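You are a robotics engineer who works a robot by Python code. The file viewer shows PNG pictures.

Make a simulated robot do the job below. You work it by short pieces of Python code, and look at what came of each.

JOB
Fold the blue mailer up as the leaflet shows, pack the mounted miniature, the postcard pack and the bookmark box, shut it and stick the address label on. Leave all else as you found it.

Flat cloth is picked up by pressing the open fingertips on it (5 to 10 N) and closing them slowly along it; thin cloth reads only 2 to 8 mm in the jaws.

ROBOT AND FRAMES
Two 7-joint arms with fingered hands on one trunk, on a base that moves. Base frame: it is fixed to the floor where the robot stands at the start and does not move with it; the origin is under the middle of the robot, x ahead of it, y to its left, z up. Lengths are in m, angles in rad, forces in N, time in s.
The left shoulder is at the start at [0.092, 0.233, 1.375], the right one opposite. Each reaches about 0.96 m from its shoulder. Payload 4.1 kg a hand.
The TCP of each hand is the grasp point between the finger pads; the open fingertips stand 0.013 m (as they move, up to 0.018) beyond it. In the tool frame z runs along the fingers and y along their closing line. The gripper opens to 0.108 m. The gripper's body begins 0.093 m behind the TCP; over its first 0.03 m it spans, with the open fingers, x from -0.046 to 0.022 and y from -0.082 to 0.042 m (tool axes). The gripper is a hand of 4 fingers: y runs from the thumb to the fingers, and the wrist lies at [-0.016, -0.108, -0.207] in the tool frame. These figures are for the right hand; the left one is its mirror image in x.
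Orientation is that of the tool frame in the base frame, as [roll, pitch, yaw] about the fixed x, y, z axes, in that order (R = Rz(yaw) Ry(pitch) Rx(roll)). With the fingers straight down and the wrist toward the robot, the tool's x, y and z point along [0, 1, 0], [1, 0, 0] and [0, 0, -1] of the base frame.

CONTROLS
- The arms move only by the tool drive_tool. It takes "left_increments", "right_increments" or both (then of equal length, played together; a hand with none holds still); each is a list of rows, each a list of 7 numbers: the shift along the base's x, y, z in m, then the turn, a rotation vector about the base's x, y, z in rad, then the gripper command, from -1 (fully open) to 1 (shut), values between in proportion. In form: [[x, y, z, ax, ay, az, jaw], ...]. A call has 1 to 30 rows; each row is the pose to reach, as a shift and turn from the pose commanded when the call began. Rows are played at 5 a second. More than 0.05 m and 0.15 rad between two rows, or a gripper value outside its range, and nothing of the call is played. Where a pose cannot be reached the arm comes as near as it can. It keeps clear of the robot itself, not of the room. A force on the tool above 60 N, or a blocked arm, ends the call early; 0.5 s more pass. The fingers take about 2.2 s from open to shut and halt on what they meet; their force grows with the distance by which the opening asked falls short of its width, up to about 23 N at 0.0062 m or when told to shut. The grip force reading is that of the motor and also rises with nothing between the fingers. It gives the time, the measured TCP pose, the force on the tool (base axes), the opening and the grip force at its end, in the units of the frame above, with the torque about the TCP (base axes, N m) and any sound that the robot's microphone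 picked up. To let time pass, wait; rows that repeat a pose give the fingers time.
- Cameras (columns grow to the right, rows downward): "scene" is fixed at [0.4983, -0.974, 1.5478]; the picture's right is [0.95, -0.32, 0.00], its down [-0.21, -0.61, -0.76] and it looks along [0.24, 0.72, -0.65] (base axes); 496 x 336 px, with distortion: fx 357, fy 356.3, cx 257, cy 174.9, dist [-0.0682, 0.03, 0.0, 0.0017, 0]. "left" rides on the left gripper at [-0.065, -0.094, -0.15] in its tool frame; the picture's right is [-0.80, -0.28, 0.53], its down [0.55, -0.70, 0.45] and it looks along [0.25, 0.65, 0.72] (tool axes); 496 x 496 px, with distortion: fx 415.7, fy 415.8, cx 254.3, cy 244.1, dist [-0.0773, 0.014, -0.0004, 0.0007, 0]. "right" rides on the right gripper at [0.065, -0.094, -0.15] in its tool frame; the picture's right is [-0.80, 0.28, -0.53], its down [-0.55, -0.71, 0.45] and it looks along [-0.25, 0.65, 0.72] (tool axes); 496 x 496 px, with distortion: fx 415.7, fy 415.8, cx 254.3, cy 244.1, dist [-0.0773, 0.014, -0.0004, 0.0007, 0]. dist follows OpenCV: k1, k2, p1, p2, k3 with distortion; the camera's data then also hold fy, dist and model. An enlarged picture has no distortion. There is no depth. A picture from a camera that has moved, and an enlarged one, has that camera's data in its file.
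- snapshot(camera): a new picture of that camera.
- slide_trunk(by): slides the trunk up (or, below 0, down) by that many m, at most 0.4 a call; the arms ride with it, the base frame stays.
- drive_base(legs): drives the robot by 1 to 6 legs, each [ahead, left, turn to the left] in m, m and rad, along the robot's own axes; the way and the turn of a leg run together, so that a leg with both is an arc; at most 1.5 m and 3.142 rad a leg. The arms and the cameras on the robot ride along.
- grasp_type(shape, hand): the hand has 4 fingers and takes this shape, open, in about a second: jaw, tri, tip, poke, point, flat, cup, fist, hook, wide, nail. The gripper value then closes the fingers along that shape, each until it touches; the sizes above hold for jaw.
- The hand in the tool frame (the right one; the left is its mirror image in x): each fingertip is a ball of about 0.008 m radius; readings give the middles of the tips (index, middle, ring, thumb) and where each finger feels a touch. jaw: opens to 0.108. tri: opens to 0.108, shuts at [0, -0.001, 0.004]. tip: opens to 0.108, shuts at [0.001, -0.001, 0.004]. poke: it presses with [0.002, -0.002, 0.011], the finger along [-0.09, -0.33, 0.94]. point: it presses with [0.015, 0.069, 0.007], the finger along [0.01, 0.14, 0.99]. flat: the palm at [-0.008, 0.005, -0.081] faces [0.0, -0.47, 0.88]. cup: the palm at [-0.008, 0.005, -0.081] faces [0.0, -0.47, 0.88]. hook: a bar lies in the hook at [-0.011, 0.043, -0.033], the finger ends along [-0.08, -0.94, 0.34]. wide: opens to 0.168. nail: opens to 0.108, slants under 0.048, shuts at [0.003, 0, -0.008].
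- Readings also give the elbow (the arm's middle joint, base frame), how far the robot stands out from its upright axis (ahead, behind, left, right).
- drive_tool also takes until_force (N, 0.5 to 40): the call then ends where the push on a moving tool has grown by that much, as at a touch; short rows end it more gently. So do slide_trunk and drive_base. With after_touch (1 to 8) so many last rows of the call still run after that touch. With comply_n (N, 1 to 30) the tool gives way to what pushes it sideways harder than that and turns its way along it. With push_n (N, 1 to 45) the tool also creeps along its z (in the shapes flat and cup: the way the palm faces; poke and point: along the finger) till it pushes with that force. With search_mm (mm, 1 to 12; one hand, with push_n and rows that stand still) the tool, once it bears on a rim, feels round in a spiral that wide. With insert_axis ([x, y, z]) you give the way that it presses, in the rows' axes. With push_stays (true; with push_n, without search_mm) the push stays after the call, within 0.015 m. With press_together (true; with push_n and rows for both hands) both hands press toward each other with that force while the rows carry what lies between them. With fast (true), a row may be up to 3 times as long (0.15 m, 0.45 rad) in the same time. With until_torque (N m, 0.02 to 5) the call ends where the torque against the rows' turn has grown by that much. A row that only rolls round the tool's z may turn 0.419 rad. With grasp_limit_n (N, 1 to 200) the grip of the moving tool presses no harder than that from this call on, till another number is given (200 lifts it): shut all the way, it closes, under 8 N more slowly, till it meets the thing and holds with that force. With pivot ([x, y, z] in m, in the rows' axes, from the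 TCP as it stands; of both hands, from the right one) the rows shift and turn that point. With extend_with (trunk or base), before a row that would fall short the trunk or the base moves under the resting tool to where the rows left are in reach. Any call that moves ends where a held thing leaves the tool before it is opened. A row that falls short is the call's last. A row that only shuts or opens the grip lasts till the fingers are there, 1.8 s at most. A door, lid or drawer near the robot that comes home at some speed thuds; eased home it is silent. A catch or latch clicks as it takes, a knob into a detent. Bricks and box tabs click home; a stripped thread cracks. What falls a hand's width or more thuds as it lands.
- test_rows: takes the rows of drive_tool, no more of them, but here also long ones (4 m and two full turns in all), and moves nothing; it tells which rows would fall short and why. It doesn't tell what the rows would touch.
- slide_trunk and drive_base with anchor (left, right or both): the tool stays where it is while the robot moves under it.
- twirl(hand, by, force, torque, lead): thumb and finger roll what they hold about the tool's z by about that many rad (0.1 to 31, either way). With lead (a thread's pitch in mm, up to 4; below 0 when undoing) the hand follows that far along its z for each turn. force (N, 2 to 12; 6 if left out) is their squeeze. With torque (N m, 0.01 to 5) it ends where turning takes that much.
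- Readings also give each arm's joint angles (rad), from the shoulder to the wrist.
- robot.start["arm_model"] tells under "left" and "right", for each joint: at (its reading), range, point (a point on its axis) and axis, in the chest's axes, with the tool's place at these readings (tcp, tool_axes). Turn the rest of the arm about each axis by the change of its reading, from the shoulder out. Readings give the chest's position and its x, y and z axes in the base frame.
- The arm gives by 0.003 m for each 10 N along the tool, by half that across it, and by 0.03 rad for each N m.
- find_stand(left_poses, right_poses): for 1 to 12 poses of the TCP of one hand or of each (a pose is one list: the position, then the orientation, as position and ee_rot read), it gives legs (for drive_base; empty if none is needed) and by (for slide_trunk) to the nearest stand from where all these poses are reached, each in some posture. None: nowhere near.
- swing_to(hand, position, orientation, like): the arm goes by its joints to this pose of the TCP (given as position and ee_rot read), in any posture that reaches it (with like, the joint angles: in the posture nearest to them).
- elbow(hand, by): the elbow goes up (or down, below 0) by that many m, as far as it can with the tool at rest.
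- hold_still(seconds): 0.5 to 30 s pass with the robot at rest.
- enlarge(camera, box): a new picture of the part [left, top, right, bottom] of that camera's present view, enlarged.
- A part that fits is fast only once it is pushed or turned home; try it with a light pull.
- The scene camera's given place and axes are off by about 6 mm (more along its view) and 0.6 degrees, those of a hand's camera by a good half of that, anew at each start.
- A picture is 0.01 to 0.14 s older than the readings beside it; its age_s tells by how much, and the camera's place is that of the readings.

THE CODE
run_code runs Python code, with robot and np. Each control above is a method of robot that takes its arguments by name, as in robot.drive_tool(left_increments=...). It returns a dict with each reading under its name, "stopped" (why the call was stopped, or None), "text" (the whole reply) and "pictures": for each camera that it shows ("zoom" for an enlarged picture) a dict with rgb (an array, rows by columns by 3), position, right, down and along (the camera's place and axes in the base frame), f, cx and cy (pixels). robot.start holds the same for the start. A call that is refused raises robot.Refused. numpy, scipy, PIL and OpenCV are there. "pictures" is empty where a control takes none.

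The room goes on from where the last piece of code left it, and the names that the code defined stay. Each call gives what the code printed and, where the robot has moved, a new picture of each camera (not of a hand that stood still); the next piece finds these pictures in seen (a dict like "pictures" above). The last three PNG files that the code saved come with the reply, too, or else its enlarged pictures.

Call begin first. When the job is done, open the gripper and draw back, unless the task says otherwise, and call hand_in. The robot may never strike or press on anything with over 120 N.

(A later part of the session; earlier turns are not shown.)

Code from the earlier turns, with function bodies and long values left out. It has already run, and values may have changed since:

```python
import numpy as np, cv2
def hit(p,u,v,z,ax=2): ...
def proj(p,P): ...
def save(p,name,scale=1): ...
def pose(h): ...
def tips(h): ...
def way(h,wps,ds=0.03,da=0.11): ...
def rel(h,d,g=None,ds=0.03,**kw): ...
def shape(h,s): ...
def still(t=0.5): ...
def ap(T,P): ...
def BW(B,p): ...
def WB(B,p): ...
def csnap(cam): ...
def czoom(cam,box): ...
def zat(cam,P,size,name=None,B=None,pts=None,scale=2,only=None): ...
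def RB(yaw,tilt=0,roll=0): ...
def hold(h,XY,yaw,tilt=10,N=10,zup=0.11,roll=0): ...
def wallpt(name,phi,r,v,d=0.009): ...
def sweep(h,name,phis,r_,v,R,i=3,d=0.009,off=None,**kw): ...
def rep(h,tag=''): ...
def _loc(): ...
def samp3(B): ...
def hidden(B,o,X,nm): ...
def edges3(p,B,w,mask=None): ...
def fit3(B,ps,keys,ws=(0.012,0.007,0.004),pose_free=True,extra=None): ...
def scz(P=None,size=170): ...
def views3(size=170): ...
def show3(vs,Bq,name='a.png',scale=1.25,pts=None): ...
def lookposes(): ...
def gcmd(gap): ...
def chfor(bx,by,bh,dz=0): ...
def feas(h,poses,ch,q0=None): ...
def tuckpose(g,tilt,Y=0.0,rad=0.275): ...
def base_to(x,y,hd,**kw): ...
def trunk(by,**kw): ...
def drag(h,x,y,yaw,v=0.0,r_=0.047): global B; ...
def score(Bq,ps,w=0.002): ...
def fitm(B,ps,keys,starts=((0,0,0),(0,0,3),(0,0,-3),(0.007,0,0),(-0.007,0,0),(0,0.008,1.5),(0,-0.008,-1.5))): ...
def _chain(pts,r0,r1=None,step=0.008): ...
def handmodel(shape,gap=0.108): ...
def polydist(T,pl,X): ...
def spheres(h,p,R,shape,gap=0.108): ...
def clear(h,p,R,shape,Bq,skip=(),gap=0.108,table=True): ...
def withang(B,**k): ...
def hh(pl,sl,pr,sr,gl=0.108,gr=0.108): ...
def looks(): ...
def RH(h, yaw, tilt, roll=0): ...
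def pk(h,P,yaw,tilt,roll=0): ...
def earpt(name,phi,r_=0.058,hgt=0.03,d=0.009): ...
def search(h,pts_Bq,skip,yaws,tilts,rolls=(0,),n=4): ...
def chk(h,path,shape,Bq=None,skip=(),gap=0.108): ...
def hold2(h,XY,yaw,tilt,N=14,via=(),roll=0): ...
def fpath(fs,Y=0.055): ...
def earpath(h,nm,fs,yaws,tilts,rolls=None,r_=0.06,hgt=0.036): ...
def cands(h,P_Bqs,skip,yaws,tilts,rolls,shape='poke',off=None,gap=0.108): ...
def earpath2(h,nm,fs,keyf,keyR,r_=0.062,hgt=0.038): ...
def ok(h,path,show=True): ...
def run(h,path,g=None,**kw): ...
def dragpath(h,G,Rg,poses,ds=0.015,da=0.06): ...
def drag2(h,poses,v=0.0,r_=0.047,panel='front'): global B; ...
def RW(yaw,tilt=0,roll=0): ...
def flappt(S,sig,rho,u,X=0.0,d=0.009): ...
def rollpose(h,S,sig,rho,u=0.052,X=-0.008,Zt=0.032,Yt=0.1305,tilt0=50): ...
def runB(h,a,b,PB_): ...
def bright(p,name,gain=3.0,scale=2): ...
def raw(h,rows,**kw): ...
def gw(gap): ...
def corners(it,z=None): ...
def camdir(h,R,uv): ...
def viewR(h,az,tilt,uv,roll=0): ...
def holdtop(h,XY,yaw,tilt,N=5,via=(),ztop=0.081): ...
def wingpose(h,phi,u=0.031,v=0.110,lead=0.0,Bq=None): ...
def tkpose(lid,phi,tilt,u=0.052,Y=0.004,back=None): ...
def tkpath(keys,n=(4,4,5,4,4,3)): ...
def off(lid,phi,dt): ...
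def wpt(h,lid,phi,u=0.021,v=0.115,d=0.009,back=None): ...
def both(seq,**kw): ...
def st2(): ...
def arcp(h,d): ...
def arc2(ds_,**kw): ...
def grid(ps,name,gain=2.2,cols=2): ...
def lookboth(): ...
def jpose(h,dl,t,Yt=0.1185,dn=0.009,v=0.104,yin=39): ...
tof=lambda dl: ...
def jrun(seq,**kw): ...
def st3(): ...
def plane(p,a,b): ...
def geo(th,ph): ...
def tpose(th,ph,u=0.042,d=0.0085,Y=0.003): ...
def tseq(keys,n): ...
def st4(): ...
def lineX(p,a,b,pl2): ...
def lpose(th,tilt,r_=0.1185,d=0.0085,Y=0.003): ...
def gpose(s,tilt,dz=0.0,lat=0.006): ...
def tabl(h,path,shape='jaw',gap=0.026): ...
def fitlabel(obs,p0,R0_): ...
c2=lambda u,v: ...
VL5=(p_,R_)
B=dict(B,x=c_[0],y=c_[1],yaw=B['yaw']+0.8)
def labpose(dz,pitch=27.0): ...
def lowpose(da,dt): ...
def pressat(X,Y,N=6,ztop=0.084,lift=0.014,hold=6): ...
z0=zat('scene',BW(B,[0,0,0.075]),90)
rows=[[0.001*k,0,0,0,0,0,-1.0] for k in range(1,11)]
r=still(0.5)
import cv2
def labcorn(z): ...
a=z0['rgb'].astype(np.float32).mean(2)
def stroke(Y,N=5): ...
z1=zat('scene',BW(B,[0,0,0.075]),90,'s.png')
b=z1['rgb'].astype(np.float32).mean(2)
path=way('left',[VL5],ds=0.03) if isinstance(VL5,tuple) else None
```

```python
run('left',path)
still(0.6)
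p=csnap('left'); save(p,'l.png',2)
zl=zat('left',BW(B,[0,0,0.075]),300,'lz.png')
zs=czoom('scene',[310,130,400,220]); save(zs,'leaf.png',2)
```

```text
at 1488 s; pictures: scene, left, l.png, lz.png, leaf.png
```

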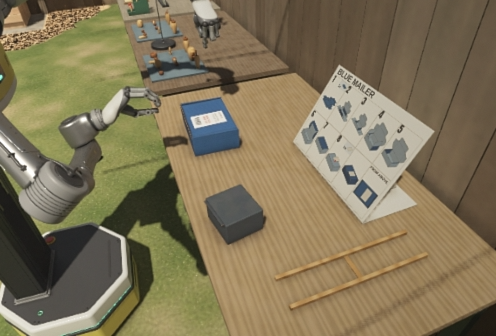

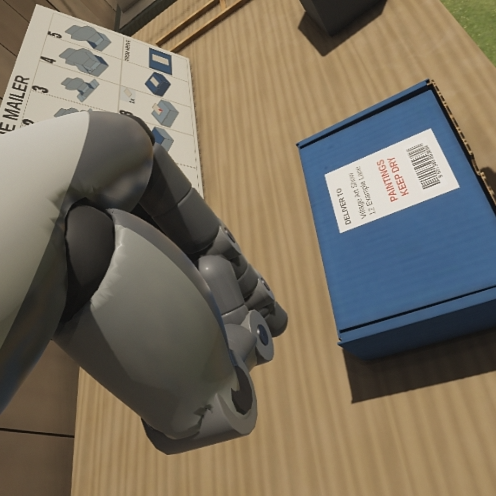

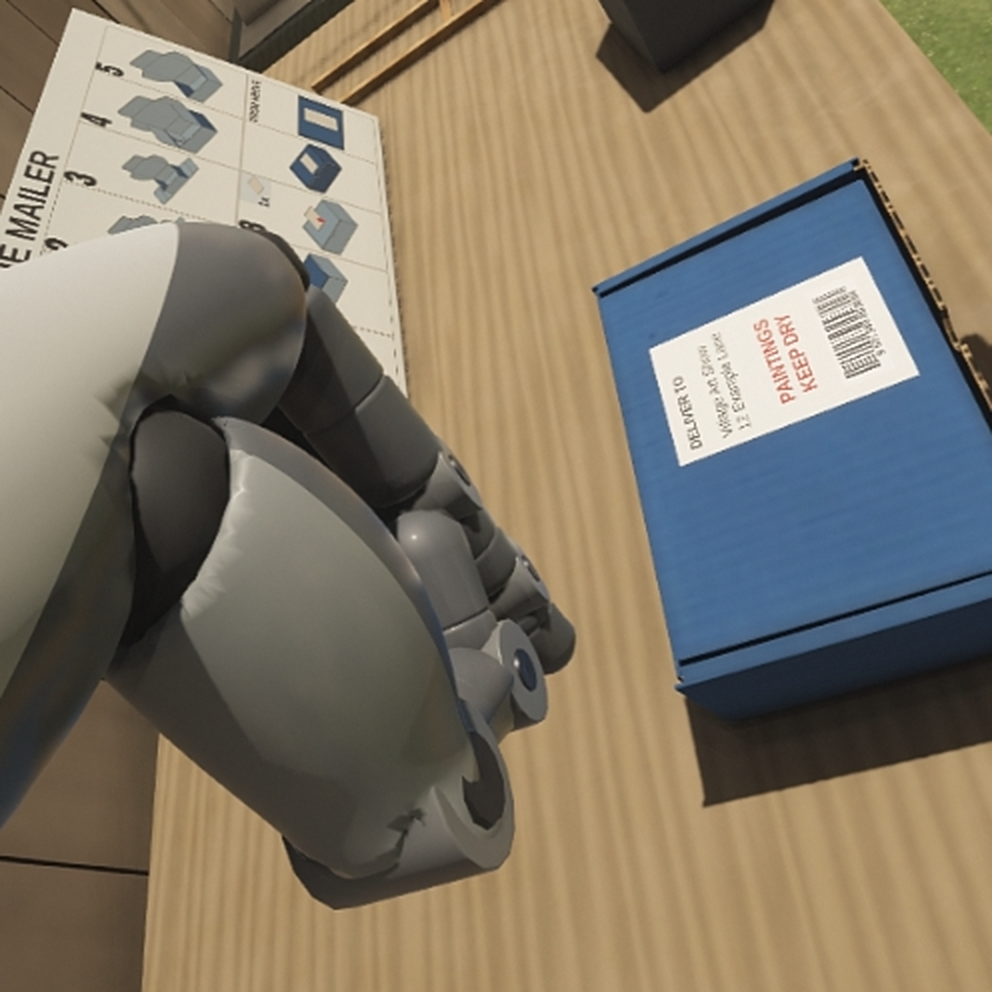

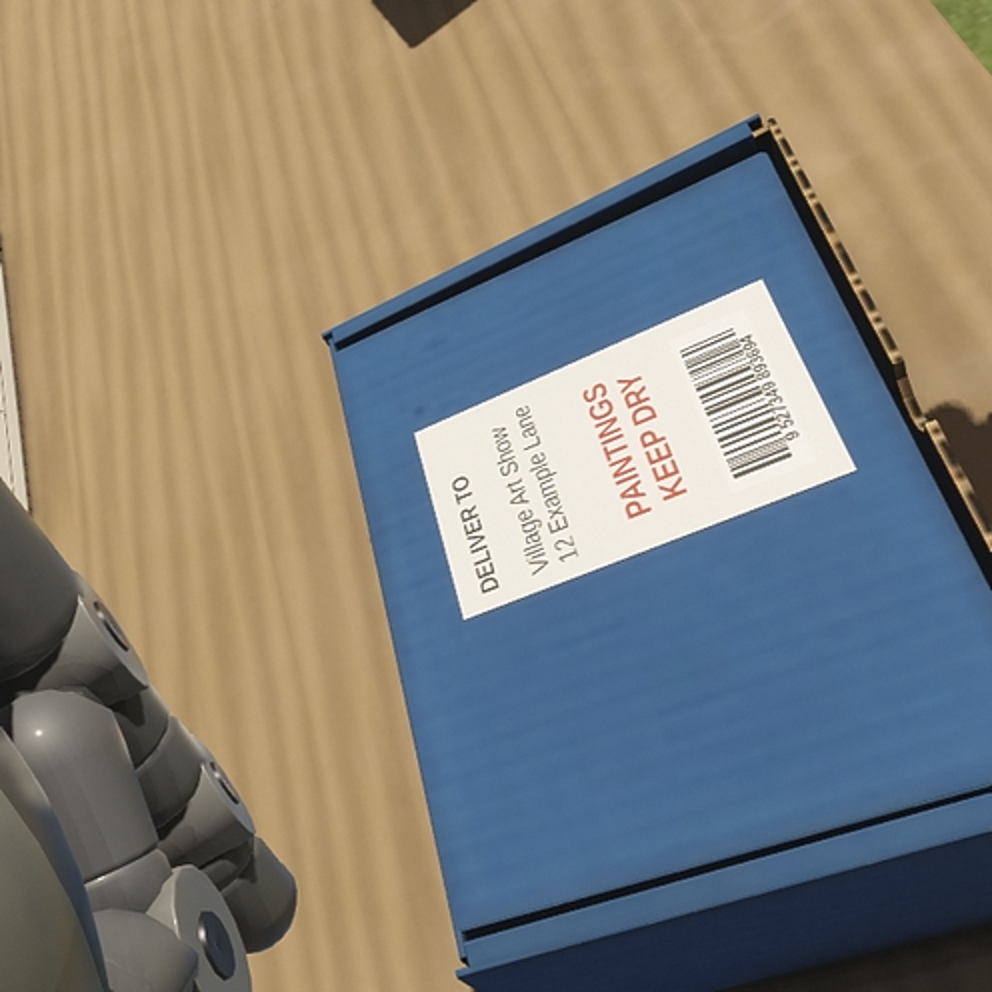

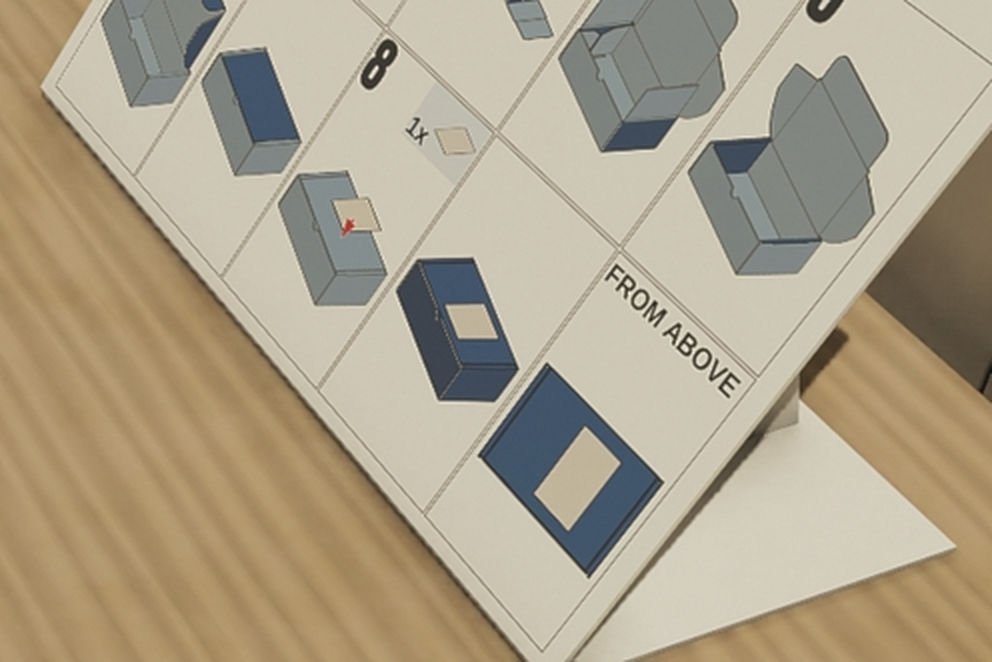

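```python
lab=[(415,432),(763,279),(857,471),(464,619)]; zz=[0.0765,0.0735,0.0735,0.0765]
L=np.array([WB(B,hit(zl,*c2(u,v),0.8195+z)) for (u,v),z in zip(lab,zz)]); print(L); print('centre',L.mean(0))
for u,v in [(322,334),(772,118),(457,972)]: print('box',WB(B,hit(zl,*c2(u,v),0.8195+0.077)))
print('angle',np.degrees(np.arctan2(*(L[0]-L[1])[[1,0]])),np.degrees(np.arctan2(*(L[3]-L[2])[[1,0]])))
H=cv2.getPerspectiveTransform(np.float32([(547,364),(663,482),(589,577),(479,455)]),np.float32([(0.0805,0.123),(0.0805,-0.123),(-0.0805,-0.123),(-0.0805,0.123)]))
T=cv2.perspectiveTransform(np.float32([[(586,426),(621,463),(571,531),(534,492)]]),H)[0]; print(T,T.mean(0))
```

```text
[[ 0.0561 -0.0592  0.075 ]
 [-0.0593 -0.0597  0.072 ]
 [-0.06    0.0171  0.072 ]
 [ 0.0555  0.0177  0.075 ]]
centre [-0.0019 -0.021   0.0735]
box [ 0.0809 -0.1208  0.0755]
box [-0.0811 -0.1165  0.0755]
box [0.0811 0.1235 0.0755]
angle 0.23490428178838904 0.25368927914065886
[[ 0.0589  0.0163]
 [ 0.058  -0.0586]
 [-0.0561 -0.0614]
 [-0.0576  0.0185]] [ 0.0008 -0.0213]
at 1488 s; pictures: none, as the robot has not moved
```

```python
shape('left','jaw')
pl,Rl=pose('left')
path=way('left',[(pl+[-0.12,0.02,0.04],None),(np.array([0.45,0.42,1.13]),RH('left',30,30,0))],ds=0.03)
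print(ok('left',path))
run('left',path,-1.0)
pr,Rr=pose('right')
path=way('right',[(np.array([0.44,-0.10,1.12]),RH('right',15,45,0))],ds=0.03)
print(ok('right',path))
run('right',path,-1.0)
r=still(1.0)
print(r['text'])
```

```text
left jaw [[-0.0076, 0.0605, 0.0033], [0.0105, 0.0535, 0.0037], [0.0271, 0.0533, 0.0017], [0.0063, -0.0586, 0.0038]] None
True
NOT OK: right hand would fall short: row 5, 6 (row 5: joint 4 at its end (1 is at the shoulder); short by 0.028 m and 0.087 rad; another posture of the arm reaches the last pose; with extend_with the robot looks for a place from which the rows are in reach)
right fingertips at the last pose, as now bent (base frame): [[0.45, -0.088, 1.126], [0.455, -0.106, 1.126], [0.458, -0.124, 1.13], [0.434, -0.102, 1.107]]
False
NOT OK: right hand would fall short: row 5, 6 (row 5: joint 4 at its end (1 is at the shoulder); short by 0.028 m and 0.087 rad; another posture of the arm reaches the last pose; with extend_with the robot looks for a place from which the rows are in reach)
right fingertips at the last pose, as now bent (base frame): [[0.45, -0.088, 1.126], [0.455, -0.106, 1.126], [0.458, -0.124, 1.13], [0.434, -0.102, 1.107]]
Traceback (most recent call last):
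  File "code228", line 9, in <module>
    run('right',path,-1.0)
    ~~~^^^^^^^^^^^^^^^^^^^
  File "code77", line 10, in run
    if not ok(h,path): raise RuntimeError('path not in reach')
                       ^^^^^^^^^^^^^^^^^^^^^^^^^^^^^^^^^^^^^^^
RuntimeError: path not in reach
at 1492 s; pictures: scene, left
```

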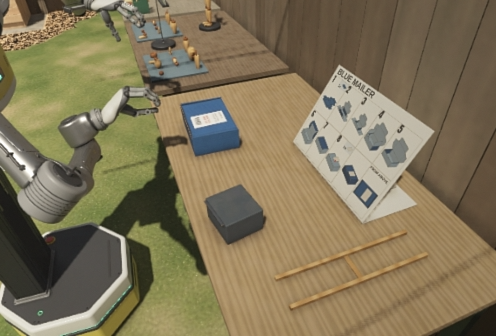

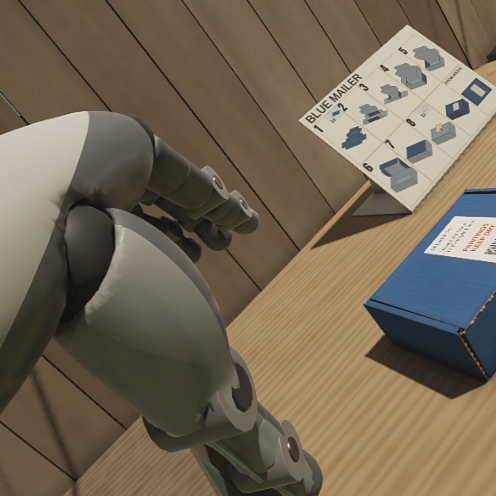

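```python
pr,Rr=pose('right')
for tgt in [(np.array([0.47,-0.12,1.06]),RH('right',10,45,0)),(np.array([0.49,-0.10,1.06]),RH('right',5,55,0)),(pr+[0,-0.05,0.02],None)]:
    path=way('right',[tgt],ds=0.03)
    if ok('right',path): break
run('right',path,-1.0)
r=raw('right',[[0,0,0,0,0,0,-1.0]]*3)
r=still(10.0)
for k in r:
    if any(w in k for w in ('position','gap','mean force','touch')): print(k,r[k])
p=csnap('scene'); save(p,'s.png',2)
z=zat('scene',BW(B,[0,0,0.06]),90,'sz.png')
save(robot.start['pictures']['scene'],'s0.png',2)
```

```text
right stop  [ 0.4693 -0.1196  1.0612] gap 0.1059 gf 0.0 F [0.11, 0.09, -0.05] []
left_position [0.4515, 0.4213, 1.1327]
left_mean force [-0.05, 0.03, -0.04]
left_finger_gap 0.1039
right_position [0.4692, -0.1196, 1.0612]
right_mean force [0.06, 0.01, 0.03]
right_finger_gap 0.1059
chest position [-0.0373, 0.1617, 1.2604]
at 1504 s; pictures: scene, right, s.png, sz.png, s0.png
```

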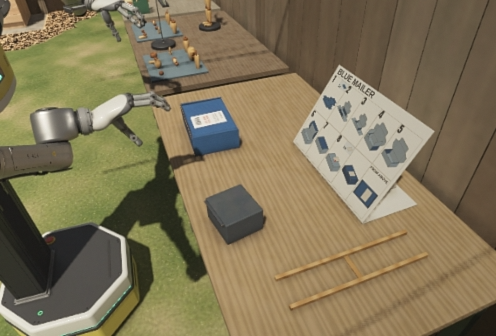

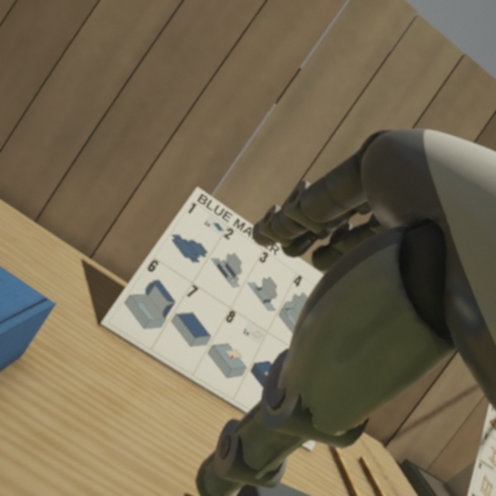

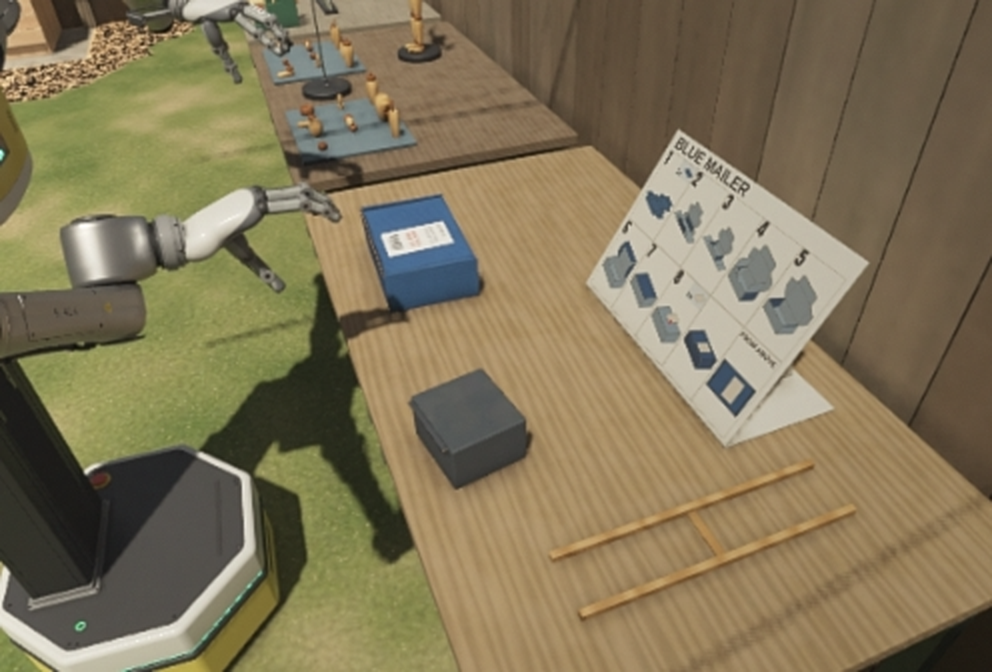

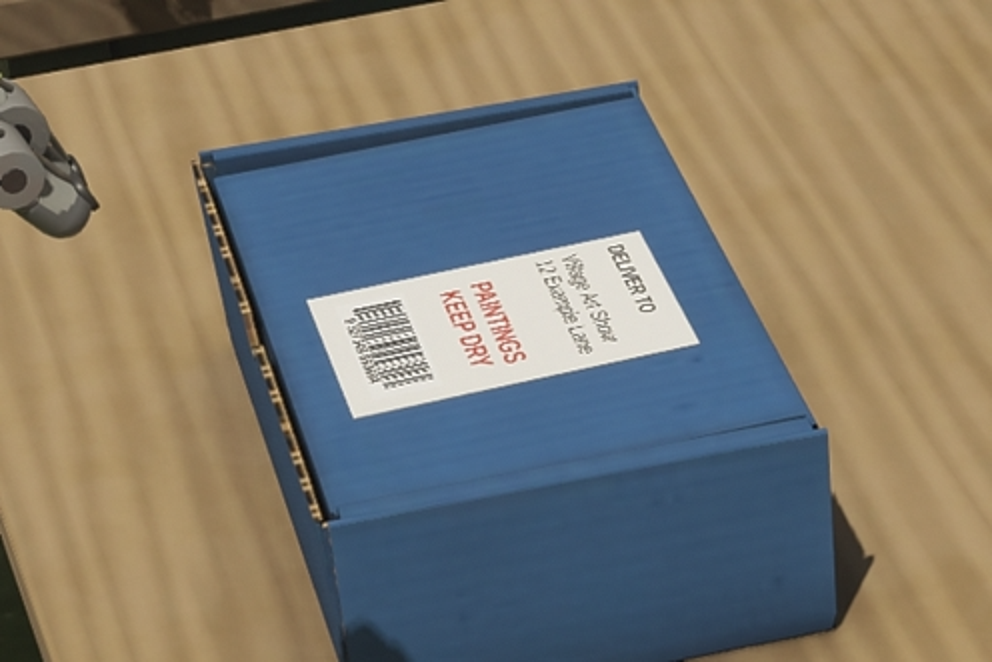

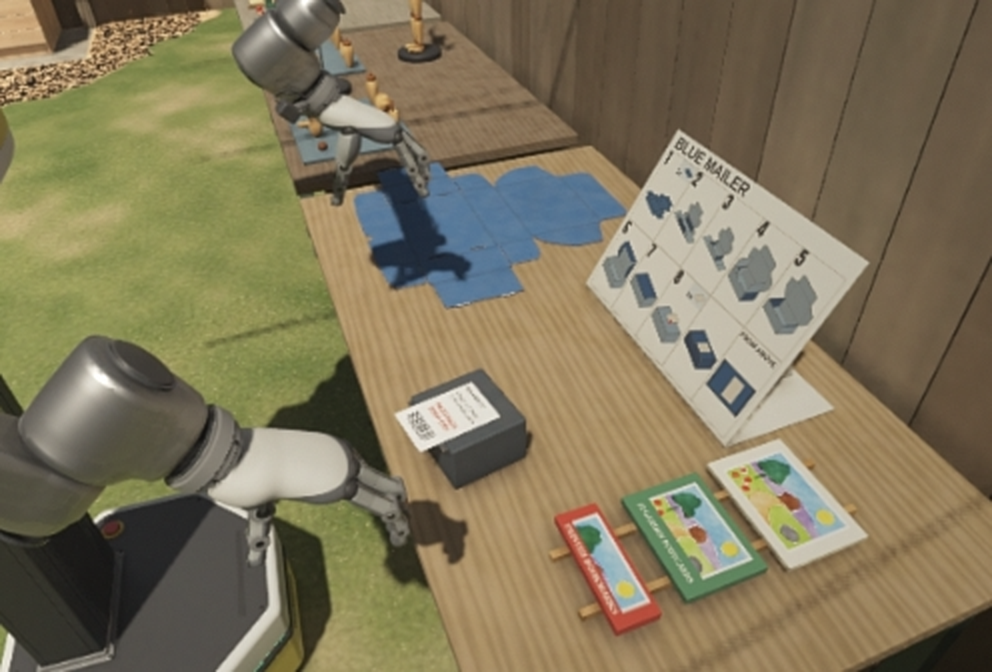

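```python
s0=robot.start['pictures']['scene']
for u,v in [(446,306),(522,292),(440,165),(400,170),(357,195),(388,288),(497,247),(420,262)]:
    print((u,v),hit(s0,*c2(u,v),0.823))
from PIL import Image
im=Image.fromarray(s0['rgb'][70:170,165:320]).resize((155*6,600),Image.BICUBIC); 
from PIL import ImageDraw
d=ImageDraw.Draw(im)
pts=[proj(s0,BW(B,[x,y,0.002])) for x,y in [(0.0805,0.123),(0.0805,-0.123),(-0.0805,-0.123),(-0.0805,0.123),(0.0805,0.123)]]
d.line([((u+0.5-165)*6,(v+0.5-70)*6) for u,v in pts],fill=(255,0,0),width=2); im.save('cmp.png')
```

```text
(446, 306) [ 0.6993 -0.0181  0.823 ]
(522, 292) [ 0.8346 -0.0211  0.823 ]
(440, 165) [0.8206 0.5084 0.823 ]
(400, 170) [0.729  0.5137 0.823 ]
(357, 195) [0.6181 0.4275 0.823 ]
(388, 288) [0.6159 0.0661 0.823 ]
(497, 247) [0.8377 0.1323 0.823 ]
(420, 262) [0.6878 0.129  0.823 ]
at 1504 s; pictures: cmp.png
```

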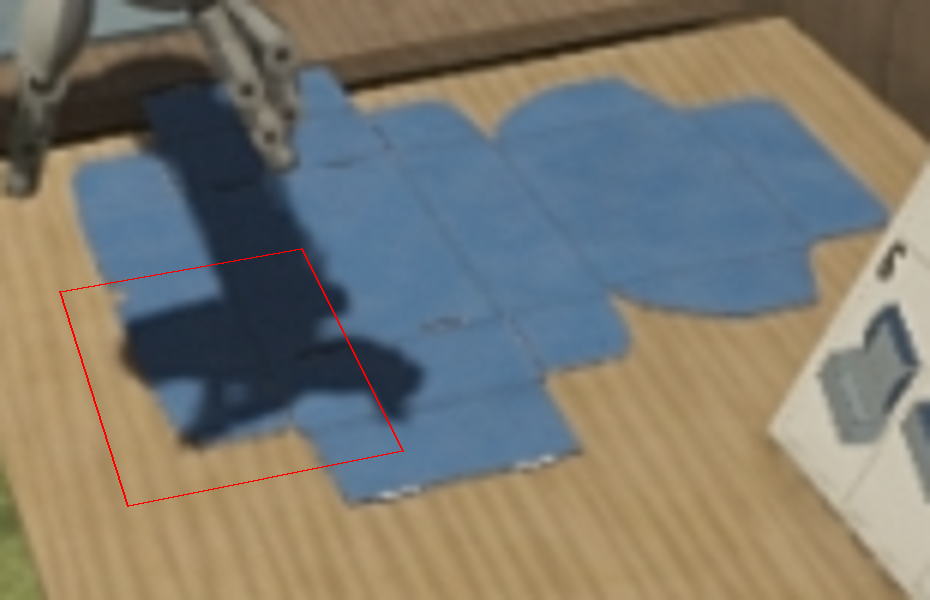

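Request:
hand_in()

```text
Handed in.
```

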